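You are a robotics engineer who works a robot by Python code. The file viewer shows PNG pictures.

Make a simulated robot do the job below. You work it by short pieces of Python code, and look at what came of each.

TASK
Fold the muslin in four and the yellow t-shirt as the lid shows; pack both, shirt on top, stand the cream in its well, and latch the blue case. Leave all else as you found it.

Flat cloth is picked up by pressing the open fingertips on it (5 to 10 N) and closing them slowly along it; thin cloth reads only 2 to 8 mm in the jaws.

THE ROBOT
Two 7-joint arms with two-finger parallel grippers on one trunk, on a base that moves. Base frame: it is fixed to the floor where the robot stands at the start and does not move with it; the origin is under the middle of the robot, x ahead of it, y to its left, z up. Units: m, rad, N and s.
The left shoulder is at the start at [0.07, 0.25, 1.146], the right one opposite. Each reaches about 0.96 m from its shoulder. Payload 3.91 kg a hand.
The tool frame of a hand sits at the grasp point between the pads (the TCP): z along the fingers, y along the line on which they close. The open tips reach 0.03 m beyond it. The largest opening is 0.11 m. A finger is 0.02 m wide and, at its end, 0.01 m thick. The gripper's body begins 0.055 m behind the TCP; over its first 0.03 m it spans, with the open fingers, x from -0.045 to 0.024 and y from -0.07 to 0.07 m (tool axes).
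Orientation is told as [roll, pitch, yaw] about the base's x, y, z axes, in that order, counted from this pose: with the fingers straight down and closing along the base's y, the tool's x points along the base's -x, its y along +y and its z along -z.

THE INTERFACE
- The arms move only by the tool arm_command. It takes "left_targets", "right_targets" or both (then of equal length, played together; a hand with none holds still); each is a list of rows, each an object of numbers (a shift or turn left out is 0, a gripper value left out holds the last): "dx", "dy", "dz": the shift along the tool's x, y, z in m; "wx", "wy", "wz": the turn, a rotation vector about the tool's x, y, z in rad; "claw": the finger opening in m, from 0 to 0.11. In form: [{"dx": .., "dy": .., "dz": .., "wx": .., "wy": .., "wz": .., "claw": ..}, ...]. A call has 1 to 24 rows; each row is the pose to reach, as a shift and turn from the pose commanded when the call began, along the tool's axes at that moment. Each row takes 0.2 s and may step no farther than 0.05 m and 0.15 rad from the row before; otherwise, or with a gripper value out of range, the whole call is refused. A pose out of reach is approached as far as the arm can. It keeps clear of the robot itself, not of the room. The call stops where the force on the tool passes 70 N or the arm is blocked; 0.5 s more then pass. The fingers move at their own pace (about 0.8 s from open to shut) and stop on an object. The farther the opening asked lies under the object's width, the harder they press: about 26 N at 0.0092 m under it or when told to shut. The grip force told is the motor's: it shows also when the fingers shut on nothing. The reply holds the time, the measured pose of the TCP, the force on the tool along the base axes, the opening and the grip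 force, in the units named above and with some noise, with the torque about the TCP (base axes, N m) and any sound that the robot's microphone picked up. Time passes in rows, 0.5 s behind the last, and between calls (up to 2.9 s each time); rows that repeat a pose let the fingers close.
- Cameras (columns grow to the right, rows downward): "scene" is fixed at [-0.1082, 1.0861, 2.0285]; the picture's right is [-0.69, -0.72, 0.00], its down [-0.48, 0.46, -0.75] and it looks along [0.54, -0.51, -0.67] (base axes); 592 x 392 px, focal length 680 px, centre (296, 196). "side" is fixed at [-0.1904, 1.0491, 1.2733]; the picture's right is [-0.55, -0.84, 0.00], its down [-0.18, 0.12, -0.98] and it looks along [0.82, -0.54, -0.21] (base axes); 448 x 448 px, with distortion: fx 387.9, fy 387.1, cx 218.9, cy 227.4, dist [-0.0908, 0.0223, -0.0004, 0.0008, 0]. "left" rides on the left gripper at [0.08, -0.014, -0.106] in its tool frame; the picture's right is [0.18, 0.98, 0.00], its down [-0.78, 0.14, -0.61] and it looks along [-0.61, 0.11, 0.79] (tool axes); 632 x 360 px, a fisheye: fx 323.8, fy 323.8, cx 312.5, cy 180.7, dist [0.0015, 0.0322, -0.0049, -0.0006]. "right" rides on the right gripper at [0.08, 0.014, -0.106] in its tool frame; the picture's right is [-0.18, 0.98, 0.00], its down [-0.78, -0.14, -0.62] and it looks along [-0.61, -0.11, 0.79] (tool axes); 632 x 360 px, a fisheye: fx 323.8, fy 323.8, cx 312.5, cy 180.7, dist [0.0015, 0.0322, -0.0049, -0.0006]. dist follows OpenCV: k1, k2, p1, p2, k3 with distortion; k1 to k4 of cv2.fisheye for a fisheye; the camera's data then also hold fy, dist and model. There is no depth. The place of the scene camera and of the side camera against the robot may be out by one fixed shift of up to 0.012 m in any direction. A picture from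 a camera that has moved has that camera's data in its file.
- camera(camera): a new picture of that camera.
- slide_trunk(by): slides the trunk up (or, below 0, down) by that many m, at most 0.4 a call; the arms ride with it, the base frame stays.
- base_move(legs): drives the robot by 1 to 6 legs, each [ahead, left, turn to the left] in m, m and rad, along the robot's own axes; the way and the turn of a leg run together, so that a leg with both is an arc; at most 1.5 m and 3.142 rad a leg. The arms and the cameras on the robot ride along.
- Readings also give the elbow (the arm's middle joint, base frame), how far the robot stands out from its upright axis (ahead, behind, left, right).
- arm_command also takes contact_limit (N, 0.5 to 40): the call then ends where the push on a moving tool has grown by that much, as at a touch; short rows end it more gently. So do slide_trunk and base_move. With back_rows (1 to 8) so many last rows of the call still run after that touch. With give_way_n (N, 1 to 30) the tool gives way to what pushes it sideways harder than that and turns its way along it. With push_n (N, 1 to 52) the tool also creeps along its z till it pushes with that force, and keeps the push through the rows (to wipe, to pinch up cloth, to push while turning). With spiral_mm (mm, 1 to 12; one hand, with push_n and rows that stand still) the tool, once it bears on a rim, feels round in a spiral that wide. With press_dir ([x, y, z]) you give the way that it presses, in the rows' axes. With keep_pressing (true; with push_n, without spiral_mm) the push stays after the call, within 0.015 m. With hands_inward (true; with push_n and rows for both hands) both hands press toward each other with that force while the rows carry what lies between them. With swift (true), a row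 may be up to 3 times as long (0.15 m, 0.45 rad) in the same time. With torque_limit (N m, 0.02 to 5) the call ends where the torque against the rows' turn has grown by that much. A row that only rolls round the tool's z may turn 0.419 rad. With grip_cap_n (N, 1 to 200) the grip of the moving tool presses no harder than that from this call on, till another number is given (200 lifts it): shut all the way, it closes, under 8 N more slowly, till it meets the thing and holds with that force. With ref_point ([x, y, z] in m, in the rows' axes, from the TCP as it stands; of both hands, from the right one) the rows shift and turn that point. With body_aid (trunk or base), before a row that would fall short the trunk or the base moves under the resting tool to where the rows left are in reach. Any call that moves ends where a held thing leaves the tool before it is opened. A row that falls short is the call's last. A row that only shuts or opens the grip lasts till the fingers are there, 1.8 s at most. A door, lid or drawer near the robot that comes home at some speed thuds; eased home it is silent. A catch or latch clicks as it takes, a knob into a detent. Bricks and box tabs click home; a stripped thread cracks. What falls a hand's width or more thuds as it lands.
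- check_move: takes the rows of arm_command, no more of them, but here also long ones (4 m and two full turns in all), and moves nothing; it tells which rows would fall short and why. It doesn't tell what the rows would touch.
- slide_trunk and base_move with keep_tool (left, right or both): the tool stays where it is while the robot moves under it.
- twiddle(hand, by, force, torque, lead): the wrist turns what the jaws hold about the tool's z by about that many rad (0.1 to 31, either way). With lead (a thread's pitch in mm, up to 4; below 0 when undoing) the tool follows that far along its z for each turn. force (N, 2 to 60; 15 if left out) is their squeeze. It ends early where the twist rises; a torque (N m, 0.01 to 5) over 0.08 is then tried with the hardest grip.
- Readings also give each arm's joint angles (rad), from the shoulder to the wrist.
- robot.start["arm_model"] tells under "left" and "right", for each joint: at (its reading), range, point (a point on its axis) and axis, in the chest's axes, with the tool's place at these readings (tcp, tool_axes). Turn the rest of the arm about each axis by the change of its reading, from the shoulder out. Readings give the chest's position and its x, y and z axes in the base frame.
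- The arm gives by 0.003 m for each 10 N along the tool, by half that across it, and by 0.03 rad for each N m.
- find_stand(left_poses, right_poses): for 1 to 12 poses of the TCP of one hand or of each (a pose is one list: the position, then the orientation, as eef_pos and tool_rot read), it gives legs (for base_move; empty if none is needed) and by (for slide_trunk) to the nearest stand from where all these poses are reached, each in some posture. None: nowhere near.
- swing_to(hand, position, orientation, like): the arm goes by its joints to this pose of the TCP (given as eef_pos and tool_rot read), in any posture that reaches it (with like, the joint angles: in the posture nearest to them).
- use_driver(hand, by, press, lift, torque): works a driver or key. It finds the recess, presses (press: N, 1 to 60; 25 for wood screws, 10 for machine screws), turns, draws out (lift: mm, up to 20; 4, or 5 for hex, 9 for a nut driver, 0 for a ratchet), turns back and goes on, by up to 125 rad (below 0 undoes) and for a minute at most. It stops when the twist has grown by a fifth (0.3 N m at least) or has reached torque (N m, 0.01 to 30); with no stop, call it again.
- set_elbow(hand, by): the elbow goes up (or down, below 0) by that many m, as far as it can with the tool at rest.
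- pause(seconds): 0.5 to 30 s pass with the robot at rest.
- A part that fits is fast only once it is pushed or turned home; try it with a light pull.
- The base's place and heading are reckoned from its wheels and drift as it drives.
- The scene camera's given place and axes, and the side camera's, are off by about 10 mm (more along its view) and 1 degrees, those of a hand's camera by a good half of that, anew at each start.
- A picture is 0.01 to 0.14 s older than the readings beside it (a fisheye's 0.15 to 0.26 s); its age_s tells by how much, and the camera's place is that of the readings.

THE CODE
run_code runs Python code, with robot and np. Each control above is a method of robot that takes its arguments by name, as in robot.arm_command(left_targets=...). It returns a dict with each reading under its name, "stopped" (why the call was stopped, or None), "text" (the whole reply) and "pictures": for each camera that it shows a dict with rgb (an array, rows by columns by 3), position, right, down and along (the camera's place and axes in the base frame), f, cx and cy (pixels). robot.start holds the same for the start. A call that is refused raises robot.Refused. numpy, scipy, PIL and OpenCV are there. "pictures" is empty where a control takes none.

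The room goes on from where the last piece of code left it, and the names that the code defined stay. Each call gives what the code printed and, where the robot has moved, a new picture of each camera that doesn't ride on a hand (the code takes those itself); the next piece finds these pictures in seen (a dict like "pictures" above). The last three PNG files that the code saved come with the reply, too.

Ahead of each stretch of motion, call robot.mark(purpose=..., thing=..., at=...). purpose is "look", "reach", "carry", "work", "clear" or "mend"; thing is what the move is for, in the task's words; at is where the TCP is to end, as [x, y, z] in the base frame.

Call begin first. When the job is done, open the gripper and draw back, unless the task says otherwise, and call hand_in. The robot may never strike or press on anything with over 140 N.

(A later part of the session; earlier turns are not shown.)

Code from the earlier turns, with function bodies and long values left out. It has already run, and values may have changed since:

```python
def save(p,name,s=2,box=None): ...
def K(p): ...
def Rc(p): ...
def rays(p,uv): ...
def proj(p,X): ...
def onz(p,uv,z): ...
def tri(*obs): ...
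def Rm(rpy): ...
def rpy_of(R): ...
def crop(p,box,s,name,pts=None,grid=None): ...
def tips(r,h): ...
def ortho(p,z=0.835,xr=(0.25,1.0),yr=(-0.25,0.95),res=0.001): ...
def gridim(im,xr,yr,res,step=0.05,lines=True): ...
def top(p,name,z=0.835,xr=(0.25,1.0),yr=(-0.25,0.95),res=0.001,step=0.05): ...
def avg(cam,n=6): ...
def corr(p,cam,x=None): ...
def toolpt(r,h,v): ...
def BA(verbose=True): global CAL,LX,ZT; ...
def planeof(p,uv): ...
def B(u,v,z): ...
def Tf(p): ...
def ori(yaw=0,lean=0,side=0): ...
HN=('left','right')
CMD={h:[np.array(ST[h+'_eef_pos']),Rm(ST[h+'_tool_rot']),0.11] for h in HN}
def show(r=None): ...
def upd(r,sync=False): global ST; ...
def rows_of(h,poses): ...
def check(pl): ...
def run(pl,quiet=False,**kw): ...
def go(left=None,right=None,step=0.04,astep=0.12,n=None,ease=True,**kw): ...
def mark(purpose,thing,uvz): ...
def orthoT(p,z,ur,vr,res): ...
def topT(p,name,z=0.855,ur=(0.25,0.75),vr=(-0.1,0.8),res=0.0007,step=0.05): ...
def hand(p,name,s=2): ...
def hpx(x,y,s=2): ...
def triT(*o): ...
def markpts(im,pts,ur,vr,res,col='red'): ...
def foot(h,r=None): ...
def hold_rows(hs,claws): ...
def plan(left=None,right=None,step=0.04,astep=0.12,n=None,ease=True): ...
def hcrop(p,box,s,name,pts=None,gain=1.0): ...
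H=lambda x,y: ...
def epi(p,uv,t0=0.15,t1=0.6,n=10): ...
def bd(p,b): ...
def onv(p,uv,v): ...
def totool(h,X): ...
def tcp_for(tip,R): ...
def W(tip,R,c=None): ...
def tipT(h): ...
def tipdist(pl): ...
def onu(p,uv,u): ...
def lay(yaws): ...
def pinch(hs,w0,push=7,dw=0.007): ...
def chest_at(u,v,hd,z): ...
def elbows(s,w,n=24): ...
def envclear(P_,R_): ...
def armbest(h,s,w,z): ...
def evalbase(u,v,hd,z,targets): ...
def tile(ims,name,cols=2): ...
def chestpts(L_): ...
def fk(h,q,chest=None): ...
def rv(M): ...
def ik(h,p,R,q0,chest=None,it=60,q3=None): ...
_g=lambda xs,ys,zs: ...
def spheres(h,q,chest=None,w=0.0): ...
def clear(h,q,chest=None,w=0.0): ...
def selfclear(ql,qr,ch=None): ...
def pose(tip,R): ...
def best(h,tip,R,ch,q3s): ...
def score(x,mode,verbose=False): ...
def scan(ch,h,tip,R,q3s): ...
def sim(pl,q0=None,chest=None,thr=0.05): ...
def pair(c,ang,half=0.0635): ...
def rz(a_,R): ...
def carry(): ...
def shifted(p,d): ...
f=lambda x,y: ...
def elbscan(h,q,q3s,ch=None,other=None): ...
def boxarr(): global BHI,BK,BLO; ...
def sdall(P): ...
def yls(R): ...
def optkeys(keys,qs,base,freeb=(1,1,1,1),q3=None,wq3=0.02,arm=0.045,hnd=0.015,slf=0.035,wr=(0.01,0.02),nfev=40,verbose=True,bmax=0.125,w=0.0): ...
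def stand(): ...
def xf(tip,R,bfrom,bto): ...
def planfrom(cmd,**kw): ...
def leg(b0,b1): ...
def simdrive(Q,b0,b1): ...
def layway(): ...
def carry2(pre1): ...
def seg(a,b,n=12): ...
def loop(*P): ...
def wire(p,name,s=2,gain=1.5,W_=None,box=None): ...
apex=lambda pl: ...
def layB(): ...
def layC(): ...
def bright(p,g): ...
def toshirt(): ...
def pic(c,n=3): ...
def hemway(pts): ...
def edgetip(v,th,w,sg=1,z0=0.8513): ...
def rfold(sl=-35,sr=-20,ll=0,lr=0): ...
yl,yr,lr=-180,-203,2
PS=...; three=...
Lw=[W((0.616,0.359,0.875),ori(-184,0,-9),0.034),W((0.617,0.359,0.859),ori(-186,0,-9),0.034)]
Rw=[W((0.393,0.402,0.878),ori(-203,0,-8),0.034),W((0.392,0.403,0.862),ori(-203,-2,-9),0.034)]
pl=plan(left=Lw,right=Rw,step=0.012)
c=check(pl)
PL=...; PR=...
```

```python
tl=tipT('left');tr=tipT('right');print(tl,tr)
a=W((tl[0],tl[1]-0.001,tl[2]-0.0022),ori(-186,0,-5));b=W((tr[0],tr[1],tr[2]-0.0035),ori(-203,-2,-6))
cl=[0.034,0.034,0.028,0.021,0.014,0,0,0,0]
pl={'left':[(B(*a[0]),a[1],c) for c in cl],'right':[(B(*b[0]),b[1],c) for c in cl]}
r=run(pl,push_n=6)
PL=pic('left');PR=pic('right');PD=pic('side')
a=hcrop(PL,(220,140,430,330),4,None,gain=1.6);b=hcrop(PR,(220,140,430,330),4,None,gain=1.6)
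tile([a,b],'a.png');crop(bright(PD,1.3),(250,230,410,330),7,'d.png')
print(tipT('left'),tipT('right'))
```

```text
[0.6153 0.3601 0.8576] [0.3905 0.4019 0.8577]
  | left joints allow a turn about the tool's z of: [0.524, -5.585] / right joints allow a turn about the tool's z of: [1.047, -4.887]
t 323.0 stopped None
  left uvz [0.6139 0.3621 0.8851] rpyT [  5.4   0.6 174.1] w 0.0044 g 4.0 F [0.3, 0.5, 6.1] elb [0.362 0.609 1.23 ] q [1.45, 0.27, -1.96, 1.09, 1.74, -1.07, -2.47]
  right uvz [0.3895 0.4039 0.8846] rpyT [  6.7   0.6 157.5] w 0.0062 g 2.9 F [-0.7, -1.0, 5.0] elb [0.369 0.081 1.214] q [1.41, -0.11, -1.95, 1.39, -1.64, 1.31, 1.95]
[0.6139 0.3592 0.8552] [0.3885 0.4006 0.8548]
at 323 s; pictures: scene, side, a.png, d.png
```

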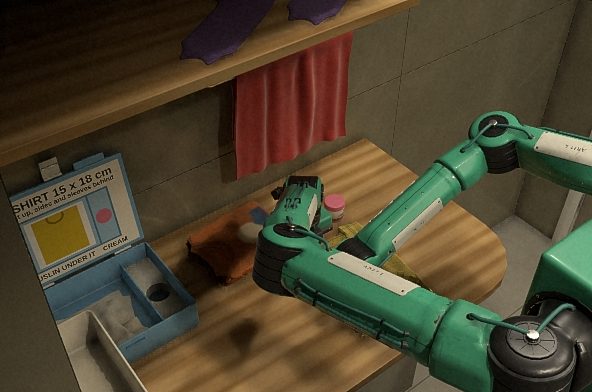

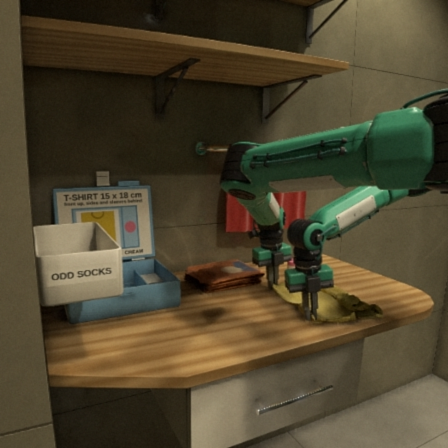

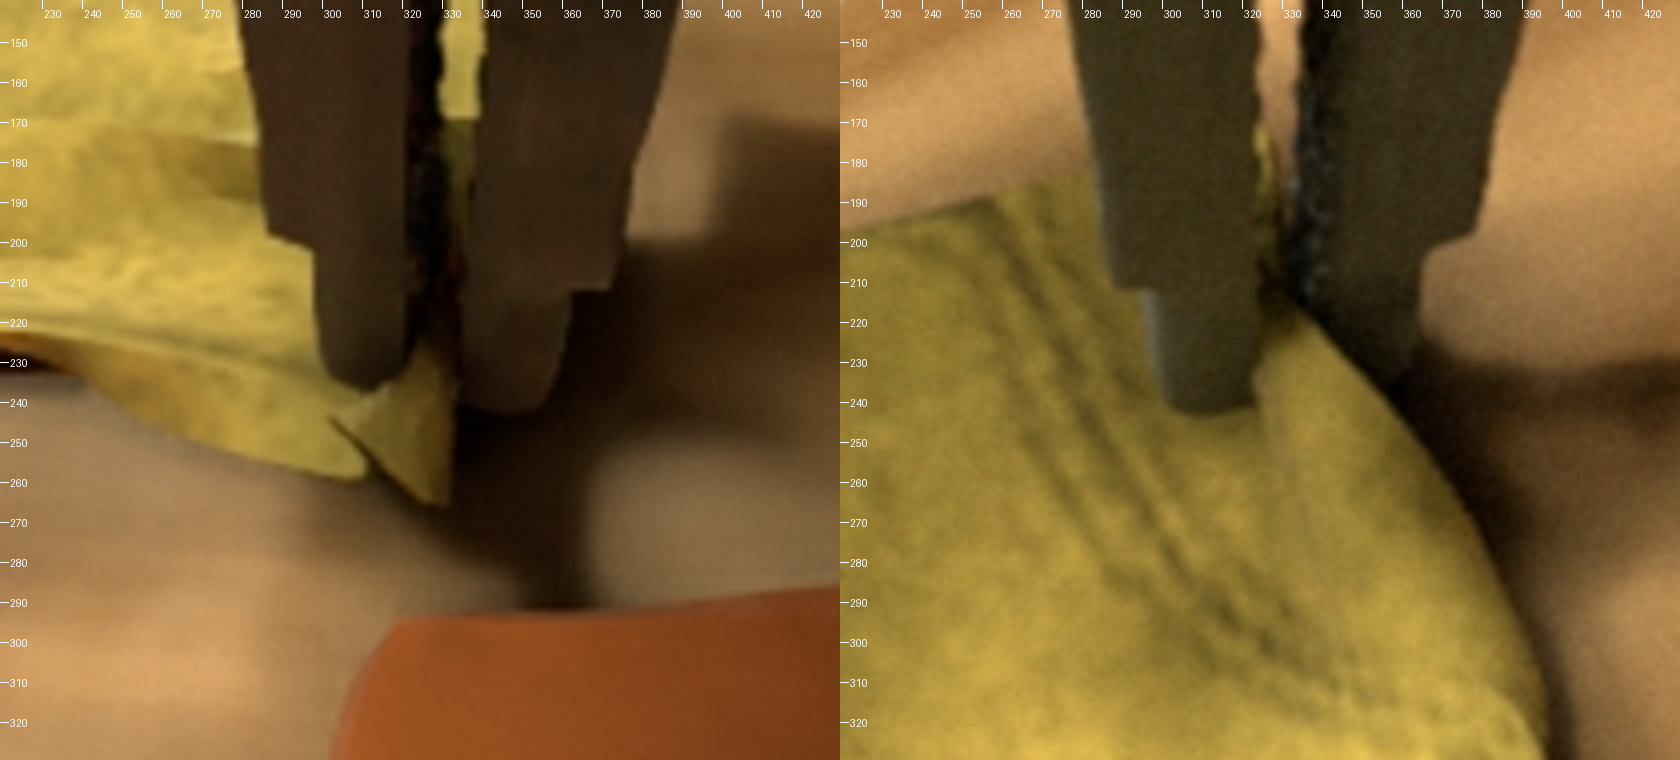

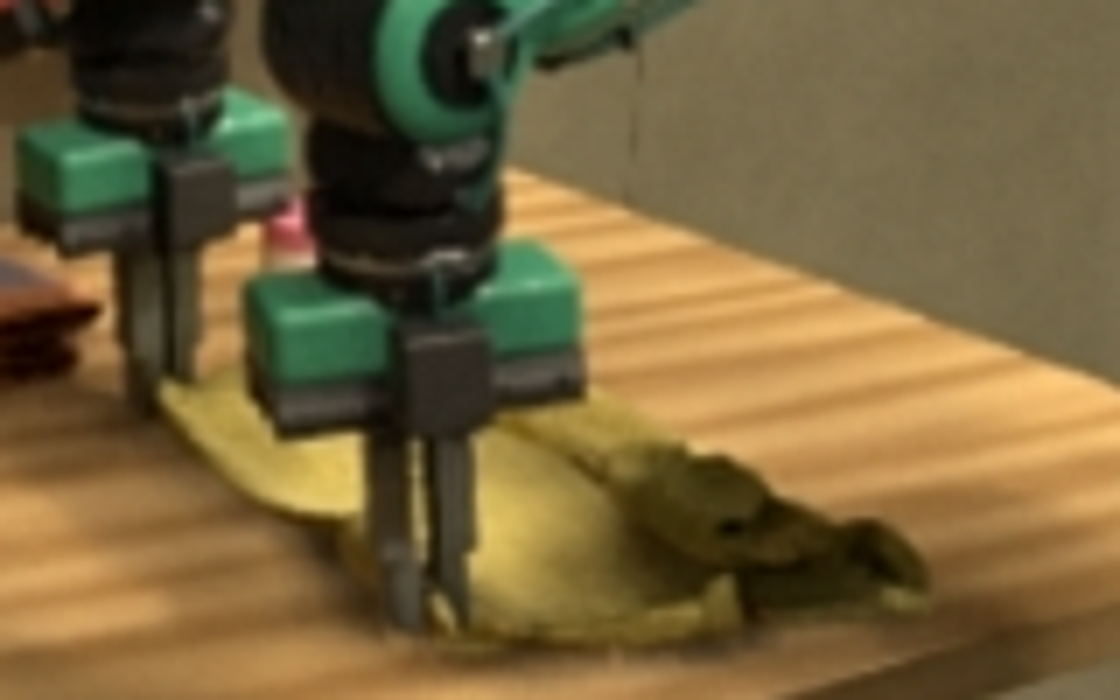

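```python
mark('work','yellow t-shirt',(0.39,0.274,0.902))
Rw=[W((0.389,0.396,0.876),ori(-202,0,-3),0),W((0.390,0.370,0.902),ori(-200,2,6),0),W((0.391,0.335,0.907),ori(-196,3,18),0),W((0.392,0.307,0.895),ori(-192,3,30),0),W((0.392,0.292,0.879),ori(-190,3,38),0)]
Lw=[W((0.614,0.362,0.868),ori(-186,0,-4),0),W((0.614,0.358,0.882),ori(-185,1,2),0),W((0.614,0.343,0.888),ori(-183,2,11),0),W((0.614,0.328,0.882),ori(-181,3,21),0),W((0.614,0.318,0.872),ori(-180,4,28),0)]
pl=plan(left=Lw,right=Rw,step=0.02)
for h in HN: pl[h]=[(CMD[h][0],CMD[h][1],0)]+pl[h]
Q=sim(pl);c=check(pl)
if 'every row' in c['text']:
    r=run(pl)
    PL=pic('left');PR=pic('right');PD=pic('side');PS=pic('scene')
    three(0.865)
    tile([hand(bright(PL,1.3),None,1.5),hand(bright(PR,1.3),None,1.5)],'l.png',cols=1);crop(bright(PD,1.3),(250,230,410,330),7,'d.png')
```

```text
left elbow [0.37 0.45 1.24] q [ 1.47 -0.13 -2.2   0.8   1.59 -1.42 -2.17] err 0.0001 lim {} {'orange': (0.032, 'finger')}
right elbow [ 0.32 -0.18  1.19] q [ 1.31  0.57 -1.89  1.89 -1.88  0.55  1.56] err 0.0 lim {} {}
  self (0.035, 'fore', 'wrist')
check: every row is in reach
  | left joints allow a turn about the tool's z of: [0.698, -5.061] / right joints allow a turn about the tool's z of: [1.571, -5.934]
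t 326.4 stopped None
  left uvz [0.6125 0.3052 0.8965] rpyT [-28.3   3.5 178.9] w 0.003 g 26.2 F [0.0, 0.7, 0.9] elb [0.37  0.455 1.238] q [1.48, -0.12, -2.19, 0.83, 1.58, -1.43, -2.15]
  right uvz [0.3904 0.2735 0.8995] rpyT [-38.2  -3.2 170.7] w 0.0036 g 26.1 F [-0.4, -0.2, 0.2] elb [ 0.315 -0.182  1.186] q [1.3, 0.57, -1.9, 1.9, -1.93, 0.55, 1.61]
at 327 s; pictures: scene, side, a.png, l.png, d.png
```

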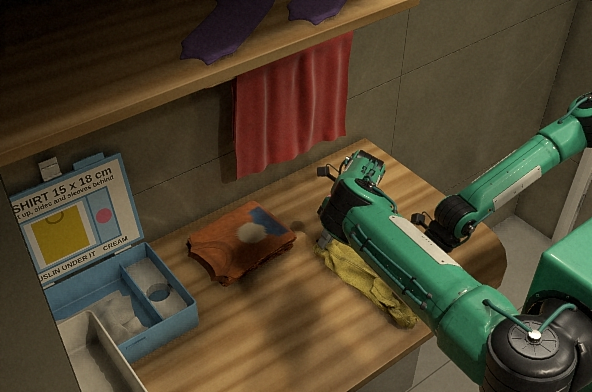

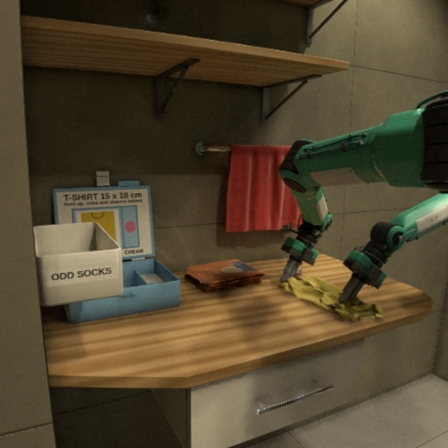

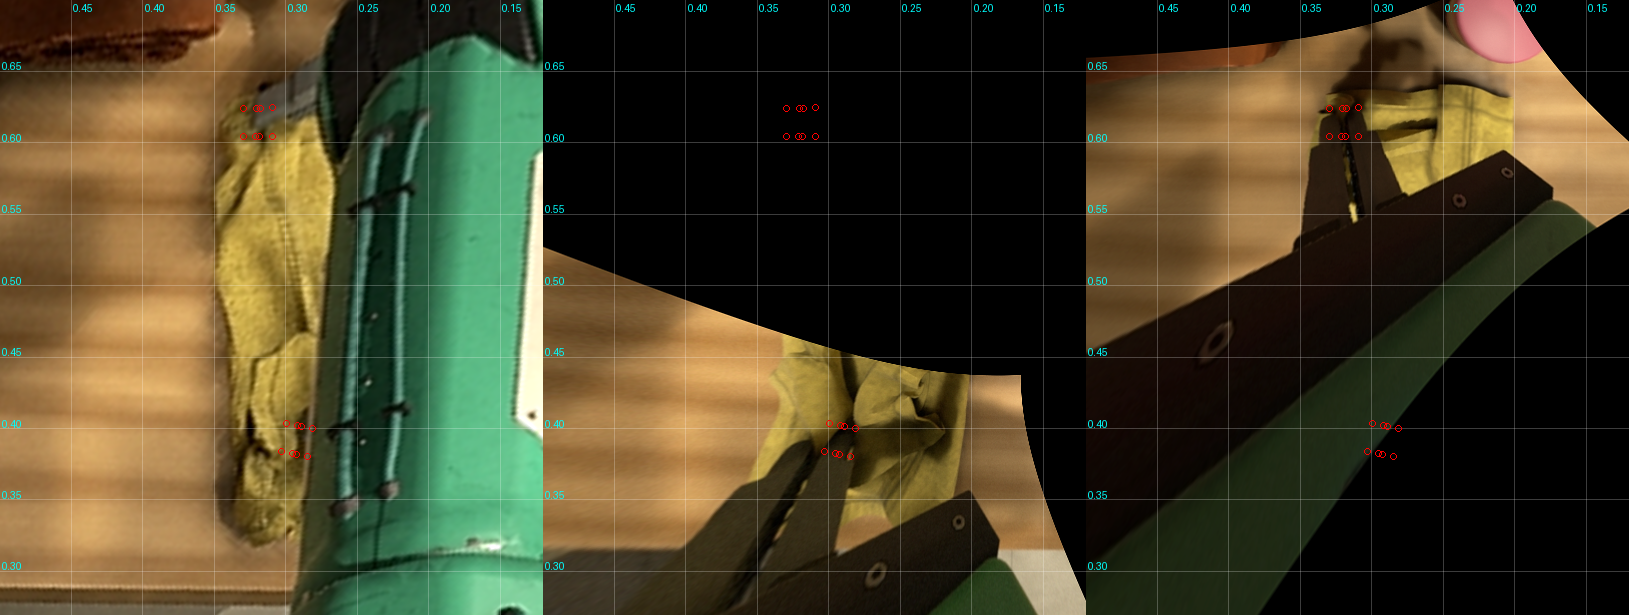

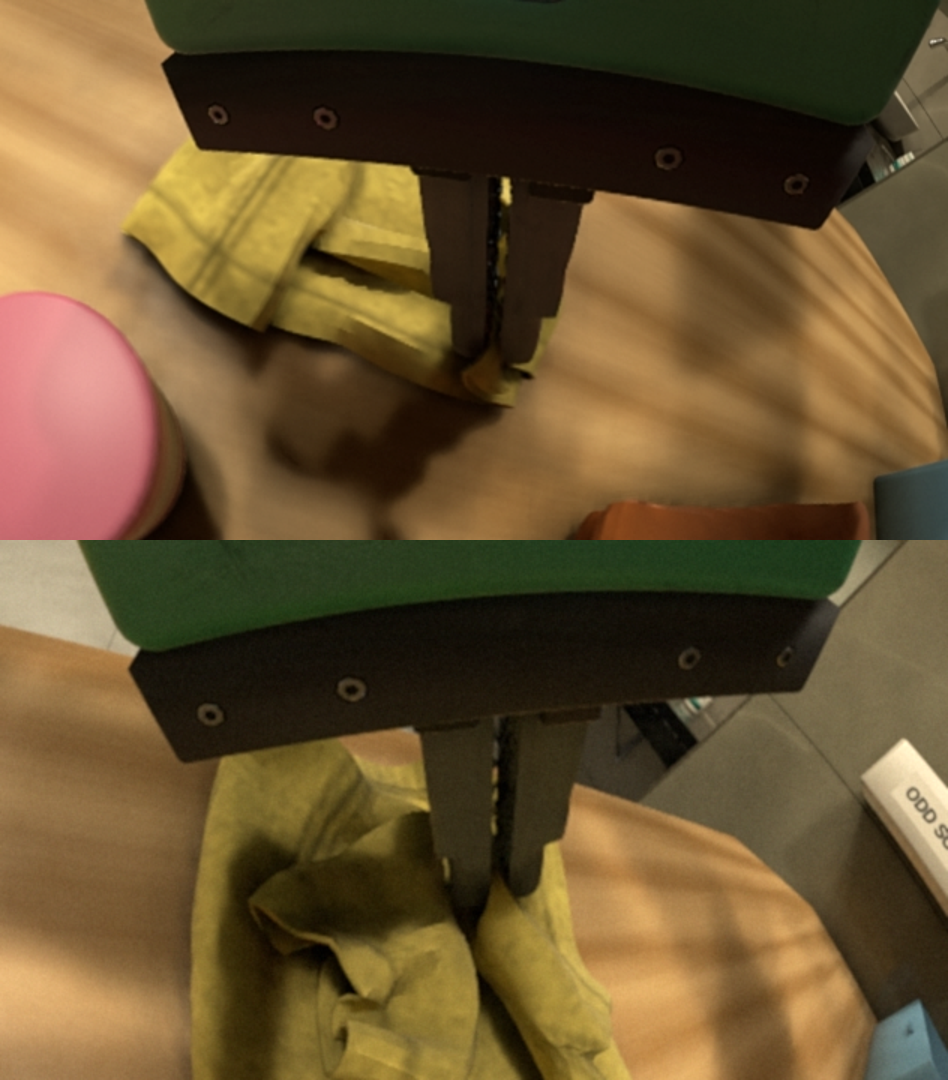

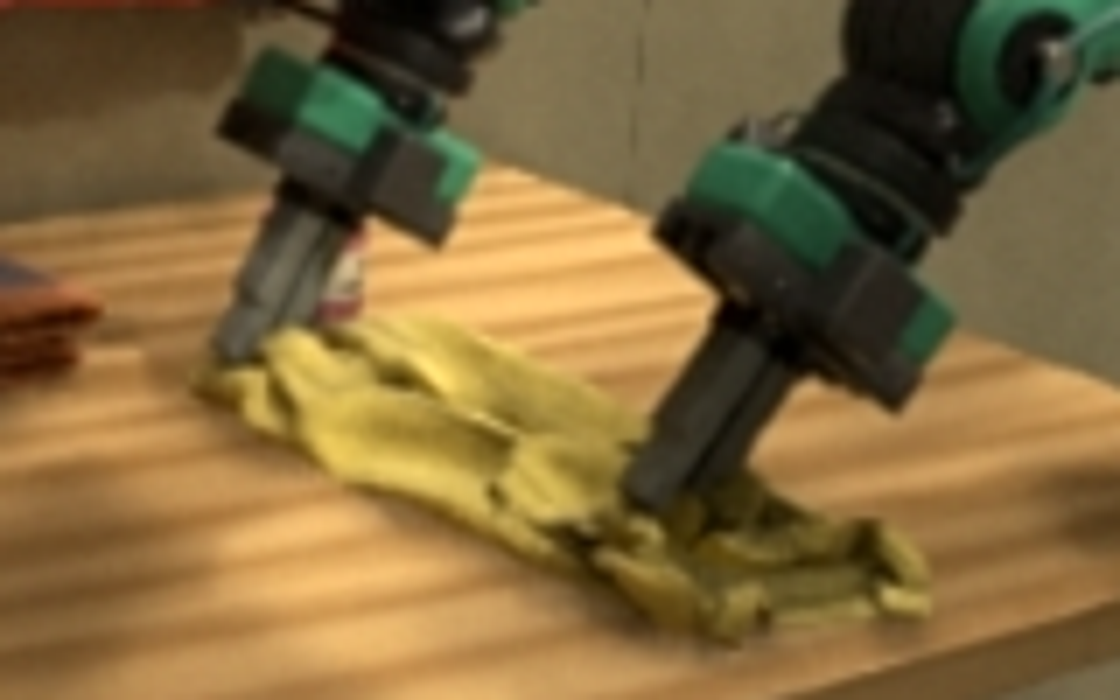

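```python
Rw=[W((0.392,0.304,0.886),ori(-190,3,35),0),W((0.392,0.318,0.884),ori(-190,3,34),0)]
Lw=[W((0.614,0.317,0.871),ori(-180,4,29),0),W((0.614,0.315,0.869),ori(-180,4,30),0)]
pl=plan(left=Lw,right=Rw,step=0.012)
Q=sim(pl);c=check(pl)
if 'every row' in c['text']:
    r=run(pl)
    PL=pic('left');PR=pic('right');PD=pic('side');PS=pic('scene')
    three(0.865)
    tile([hand(bright(PL,1.3),None,1.5),hand(bright(PR,1.3),None,1.5)],'l.png',cols=1);crop(bright(PD,1.3),(250,230,410,330),7,'d.png')
```

```text
left elbow [0.37 0.44 1.23] q [ 1.46 -0.15 -2.2   0.77  1.57 -1.45 -2.17] err 0.0001 lim {} {'orange': (0.044, 'finger')}
right elbow [ 0.34 -0.15  1.19] q [ 1.34  0.48 -1.89  1.87 -1.93  0.65  1.68] err 0.0002 lim {} {}
  self (0.066, 'wrist', 'cam')
check: every row is in reach
  | left joints allow a turn about the tool's z of: [0.698, -5.236] / right joints allow a turn about the tool's z of: [2.269, -5.934]
t 327.8 stopped None
  left uvz [0.612  0.3015 0.8929] rpyT [-30.3   3.8 178.8] w 0.003 g 25.9 F [0.0, 0.9, 1.2] elb [0.367 0.45  1.222] q [1.44, -0.13, -2.12, 0.79, 1.48, -1.49, -2.16]
  right uvz [0.3906 0.3024 0.9058] rpyT [-34.2  -2.7 170.5] w 0.0036 g 26.1 F [-0.4, -0.4, 0.1] elb [ 0.332 -0.15   1.19 ] q [1.32, 0.48, -1.88, 1.88, -1.96, 0.65, 1.7]
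at 328 s; pictures: scene, side, a.png, l.png, d.png
```

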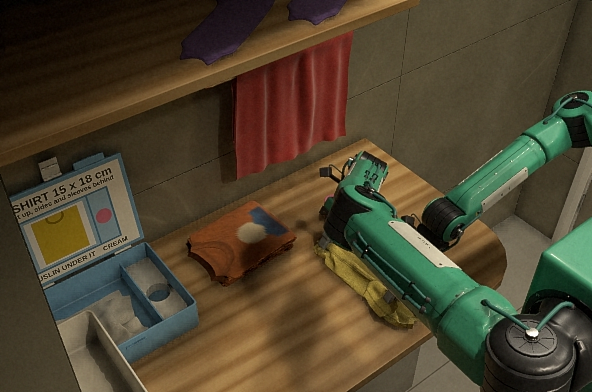

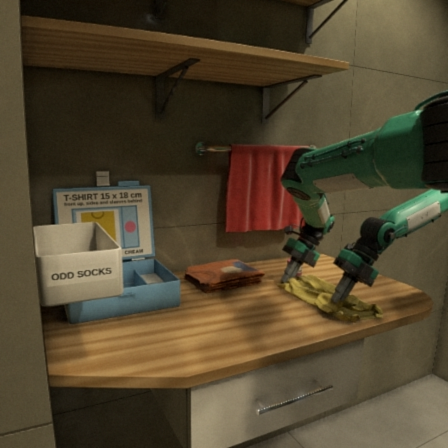

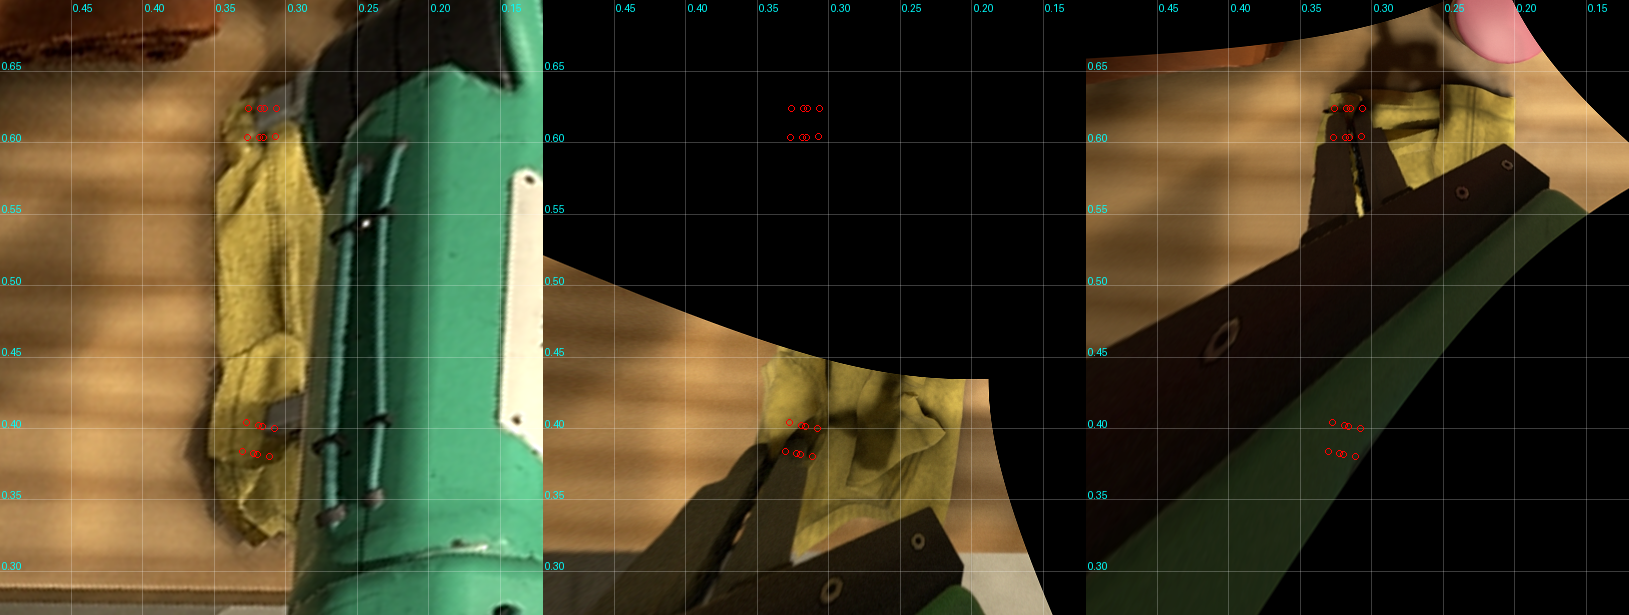

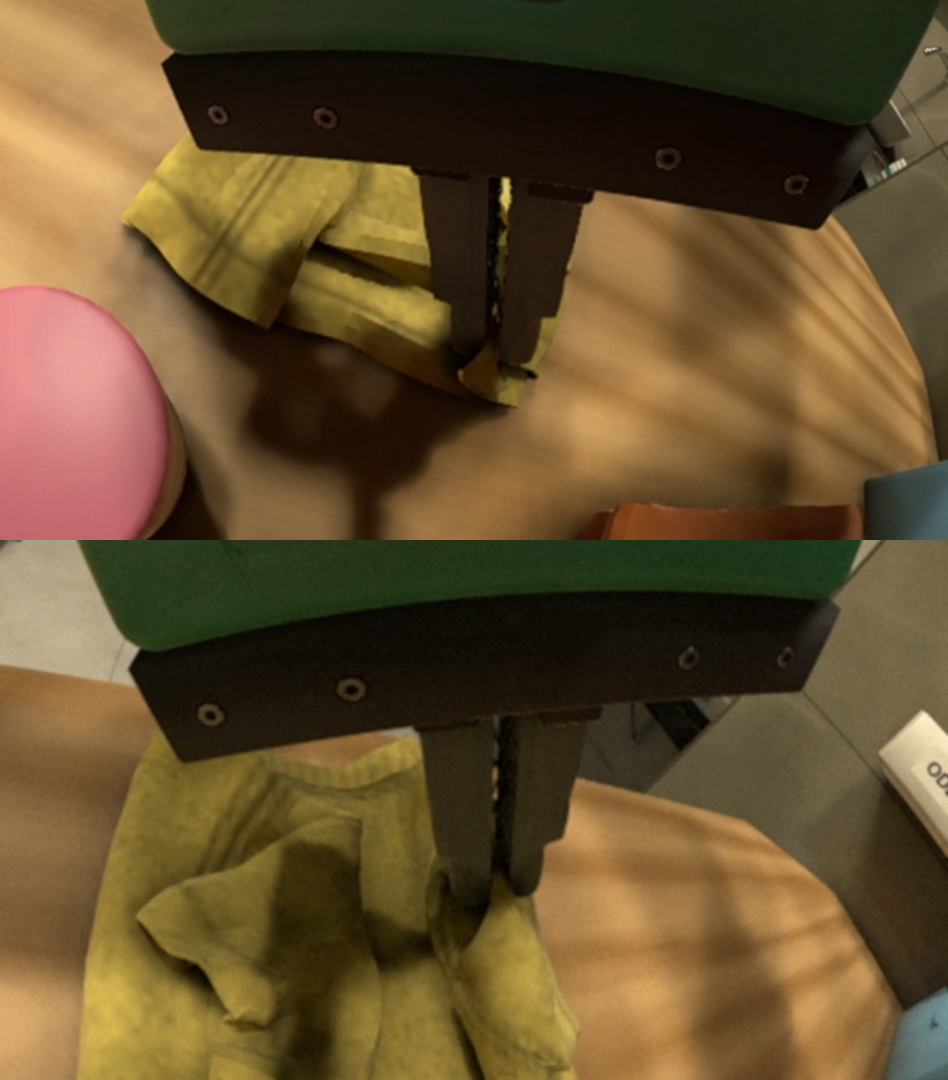

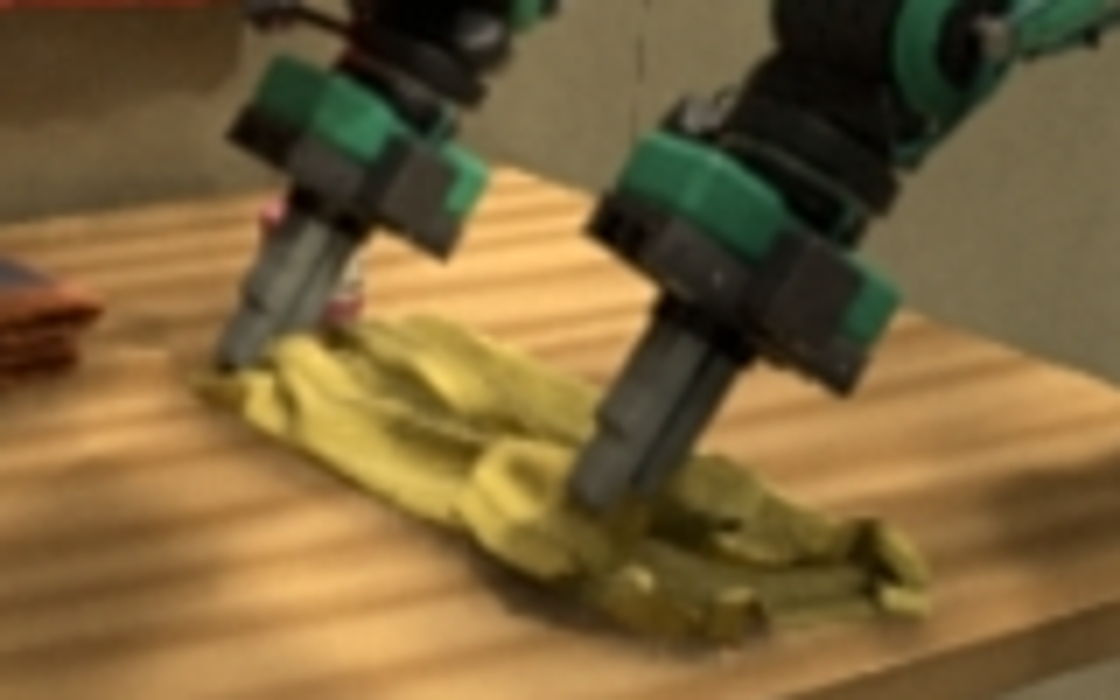

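```python
PS=pic('scene',6);PD=pic('side',6)
crop(bright(PS,1.5),(305,230,435,340),9,'s.png',grid=10)
crop(bright(PD,1.4),(290,270,390,330),12,'d.png',grid=10)
hcrop(PR,(200,120,460,360),4,'r.png',gain=1.7)
```

```text
at 328 s; pictures: s.png, d.png, r.png
```

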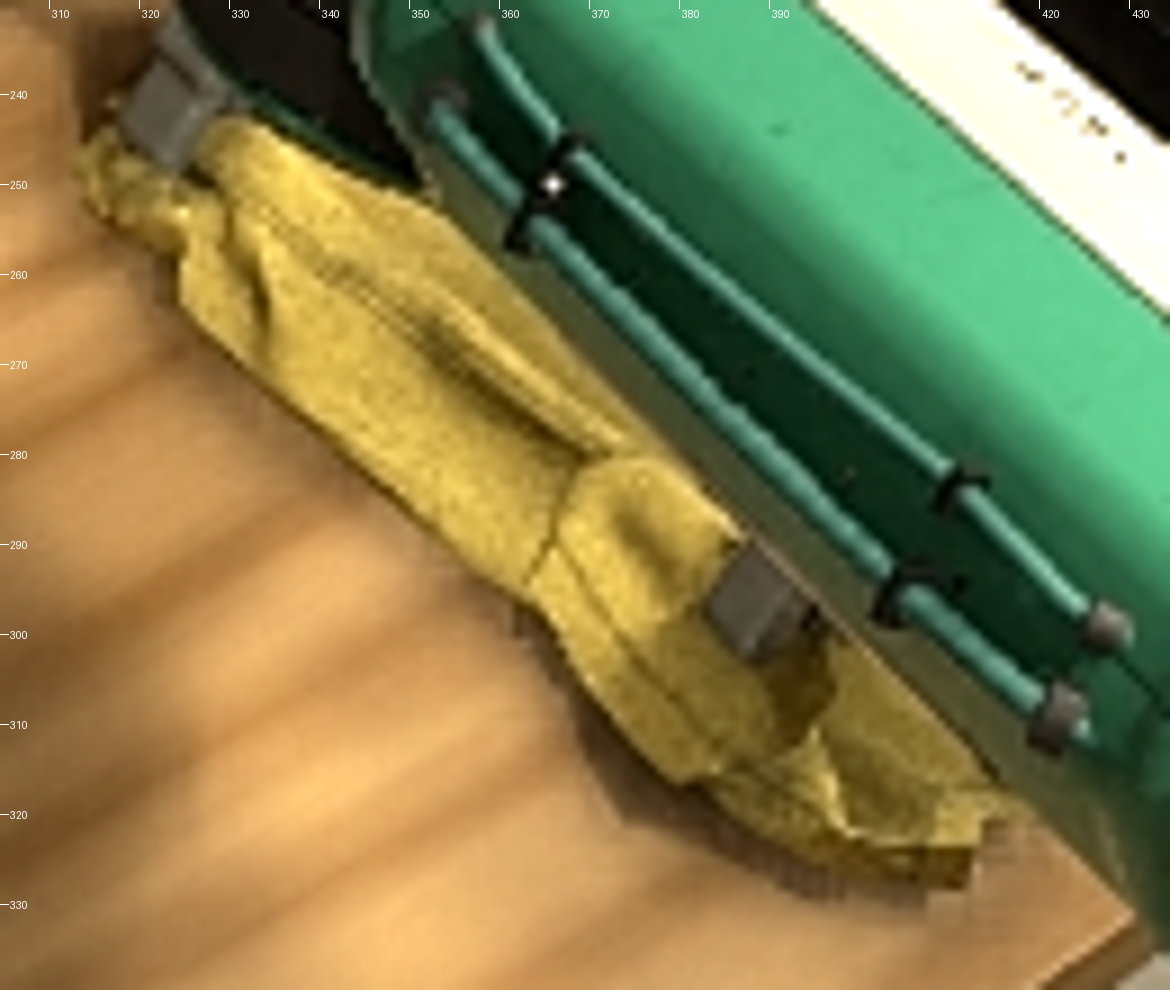

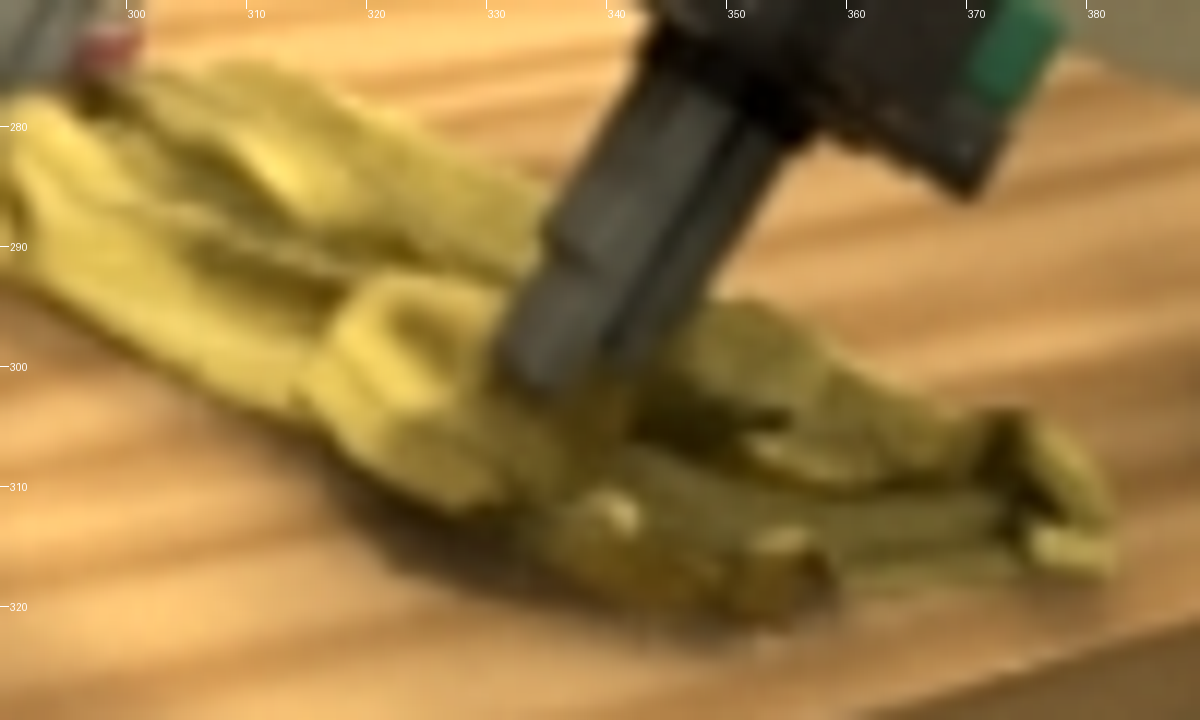

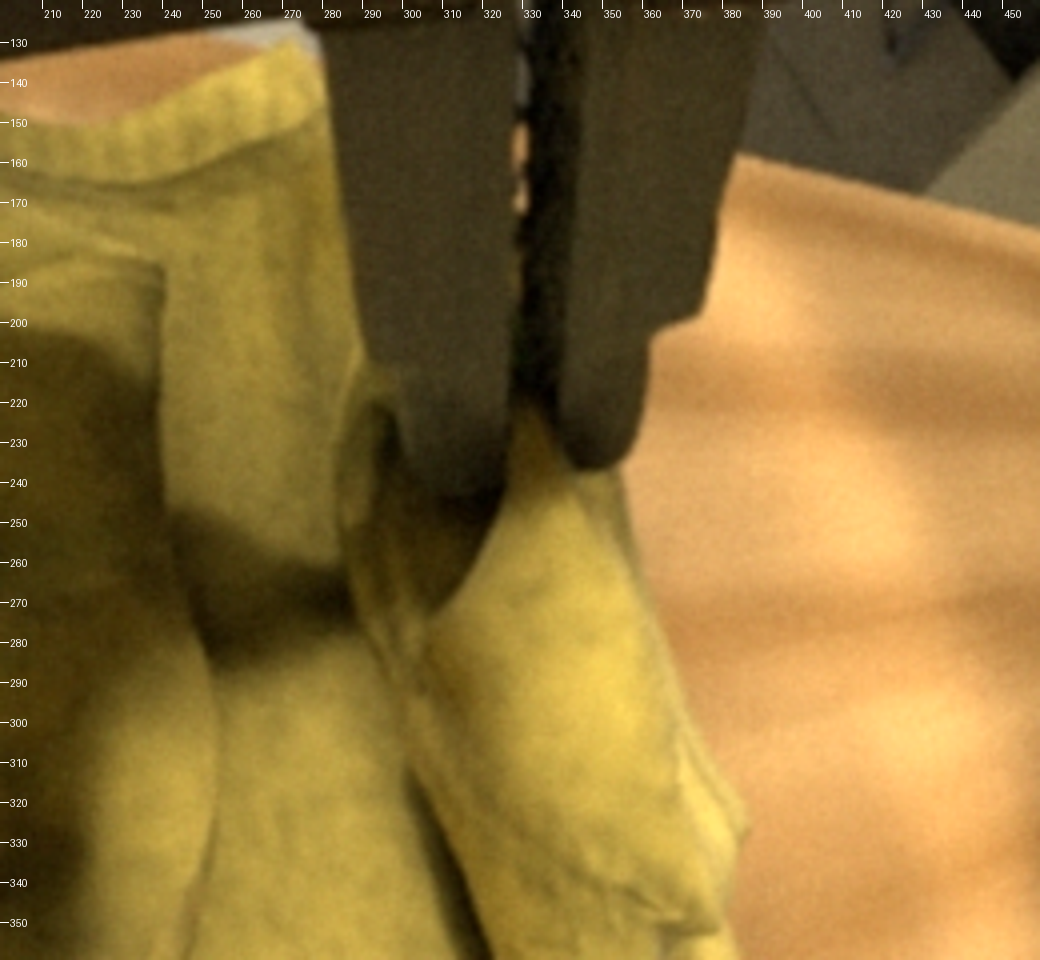

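```python
Rw=[W((0.392,0.301,0.877),ori(-190,3,36),0)]
Lw=[W((0.614,0.312,0.868),ori(-180,4,31),0)]
p1=plan(left=Lw,right=Rw,n=3,ease=False)
last={h:p1[h][-1] for h in HN}
for h,c in(('left',0.016),('right',0.018)): p1[h]+= [(last[h][0],last[h][1],c)]*2
p2=planfrom({h:p1[h][-1] for h in HN},left=[W((0.613,0.298,0.892),ori(-180,4,28),0.018),W((0.605,0.31,0.945),ori(-165,2,10),0.028)],right=[W((0.391,0.284,0.90),ori(-190,3,35),0.02),W((0.40,0.225,0.95),ori(-200,3,24),0.028)],step=0.025)
pl={h:p1[h]+p2[h] for h in HN}
Q=sim(pl);c=check(pl)
if 'every row' in c['text']:
    run({h:p1[h][:3] for h in HN},quiet=True)
    PS=pic('scene',5);crop(bright(PS,1.5),(305,230,435,340),9,'s.png',grid=10)
    PD=pic('side',5);crop(bright(PD,1.4),(290,270,390,330),12,'d.png',grid=10)
    PLN={h:pl[h][3:] for h in HN}
    show()
```

```text
left elbow [0.38 0.55 1.28] q [ 1.57  0.12 -1.93  1.11  1.6  -1.37 -1.89] err 0.0001 lim {} {'orange': (0.044, 'finger')}
right elbow [ 0.31 -0.21  1.26] q [ 1.51  0.65 -1.88  2.02 -1.75  0.86  1.75] err 0.0001 lim {} {}
  self (0.067, 'body', 'cam')
check: every row is in reach
  | left joints allow a turn about the tool's z of: [0.698, -5.236] / right joints allow a turn about the tool's z of: [1.571, -5.934]
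t 328.7 stopped None
  left uvz [0.6126 0.2977 0.8919] rpyT [-31.3   3.5 179. ] w 0.003 g 25.8 F [0.0, 1.2, 0.9] elb [0.364 0.441 1.217] q [1.42, -0.15, -2.12, 0.75, 1.48, -1.5, -2.17]
  right uvz [0.3905 0.2839 0.8986] rpyT [-36.2  -2.6 170.6] w 0.0036 g 26.0 F [-0.2, 0.2, 0.6] elb [ 0.322 -0.17   1.184] q [1.3, 0.54, -1.88, 1.89, -1.96, 0.6, 1.65]
at 329 s; pictures: scene, side, s.png, d.png
```

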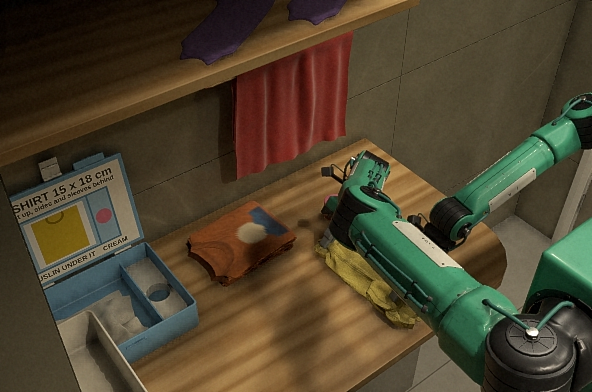

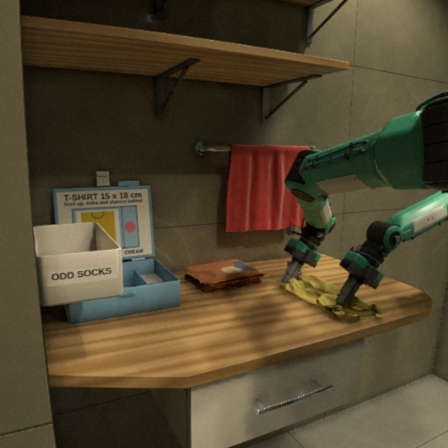

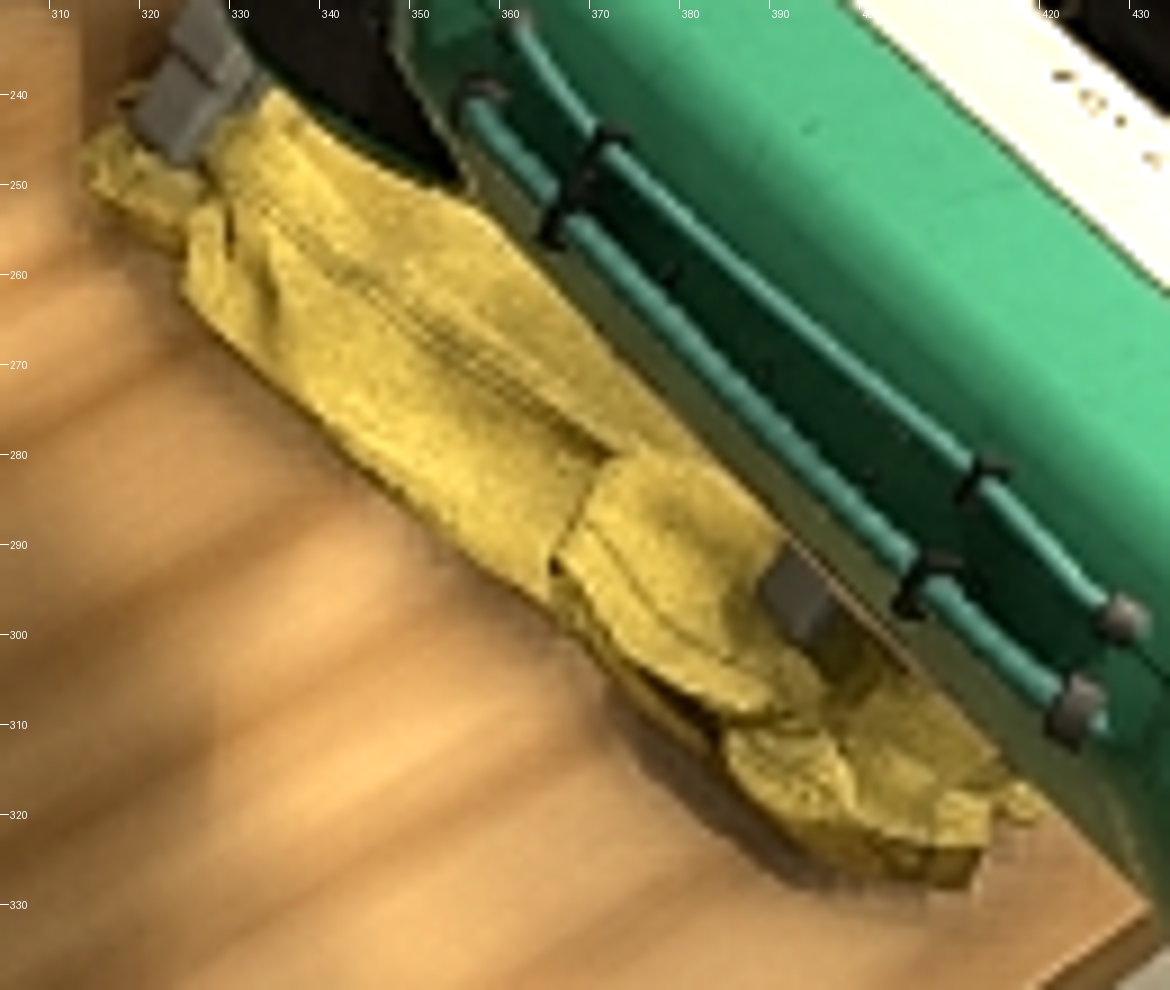

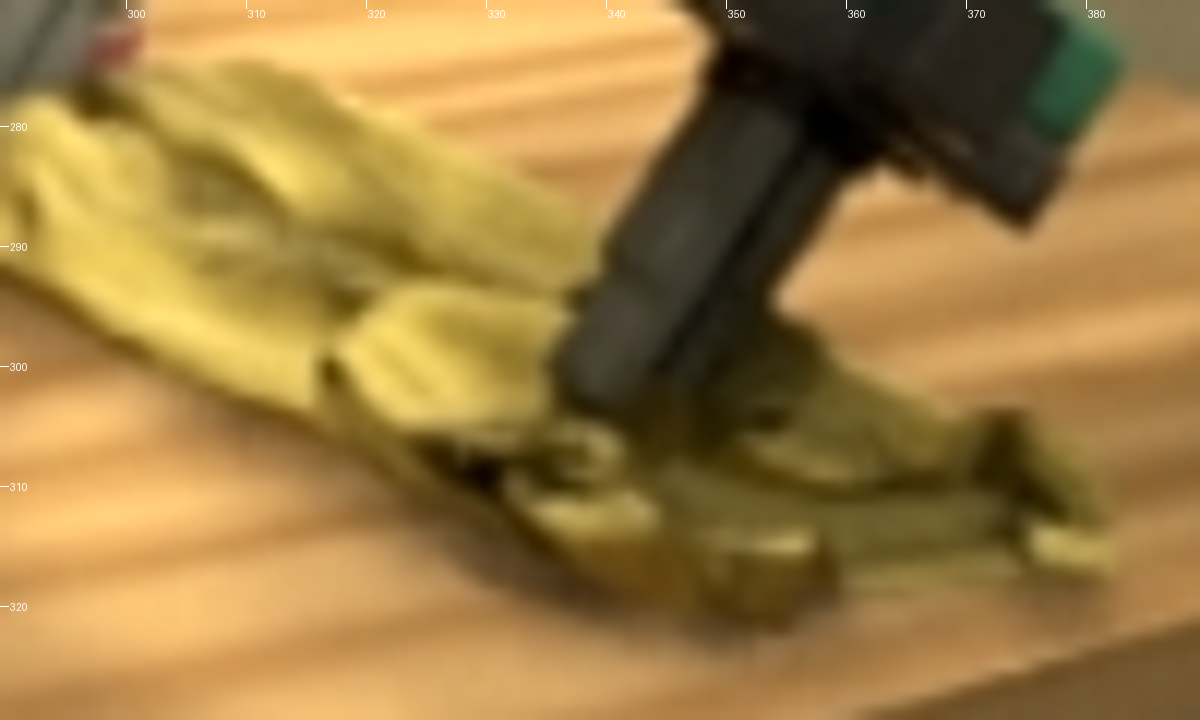

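```python
mark('clear','yellow t-shirt',(0.40,0.213,0.977))
r=run(PLN)
PL=pic('left');PR=pic('right');PD=pic('side');PS=pic('scene')
three(0.865)
tile([hand(bright(PL,1.3),None,1.5),hand(bright(PR,1.3),None,1.5)],'l.png',cols=1);crop(bright(PD,1.3),(250,230,410,330),7,'d.png')
```

```text
| left joints allow a turn about the tool's z of: [1.047, -4.887] / right joints allow a turn about the tool's z of: [1.222, -4.712]
t 331.2 stopped None
  left uvz [0.6044 0.3055 0.9724] rpyT [  -9.6    4.3 -165.2] w 0.0278 g 0.1 F [0.0, 0.4, 0.6] elb [0.375 0.55  1.277] q [1.56, 0.12, -1.92, 1.12, 1.59, -1.38, -1.88]
  right uvz [0.3978 0.2124 0.9744] rpyT [-24.1  -5.1 160.8] w 0.027 g 0.1 F [0.0, 0.0, 0.3] elb [ 0.31  -0.211  1.26 ] q [1.51, 0.66, -1.88, 2.03, -1.78, 0.85, 1.78]
at 331 s; pictures: scene, side, a.png, l.png, d.png
```

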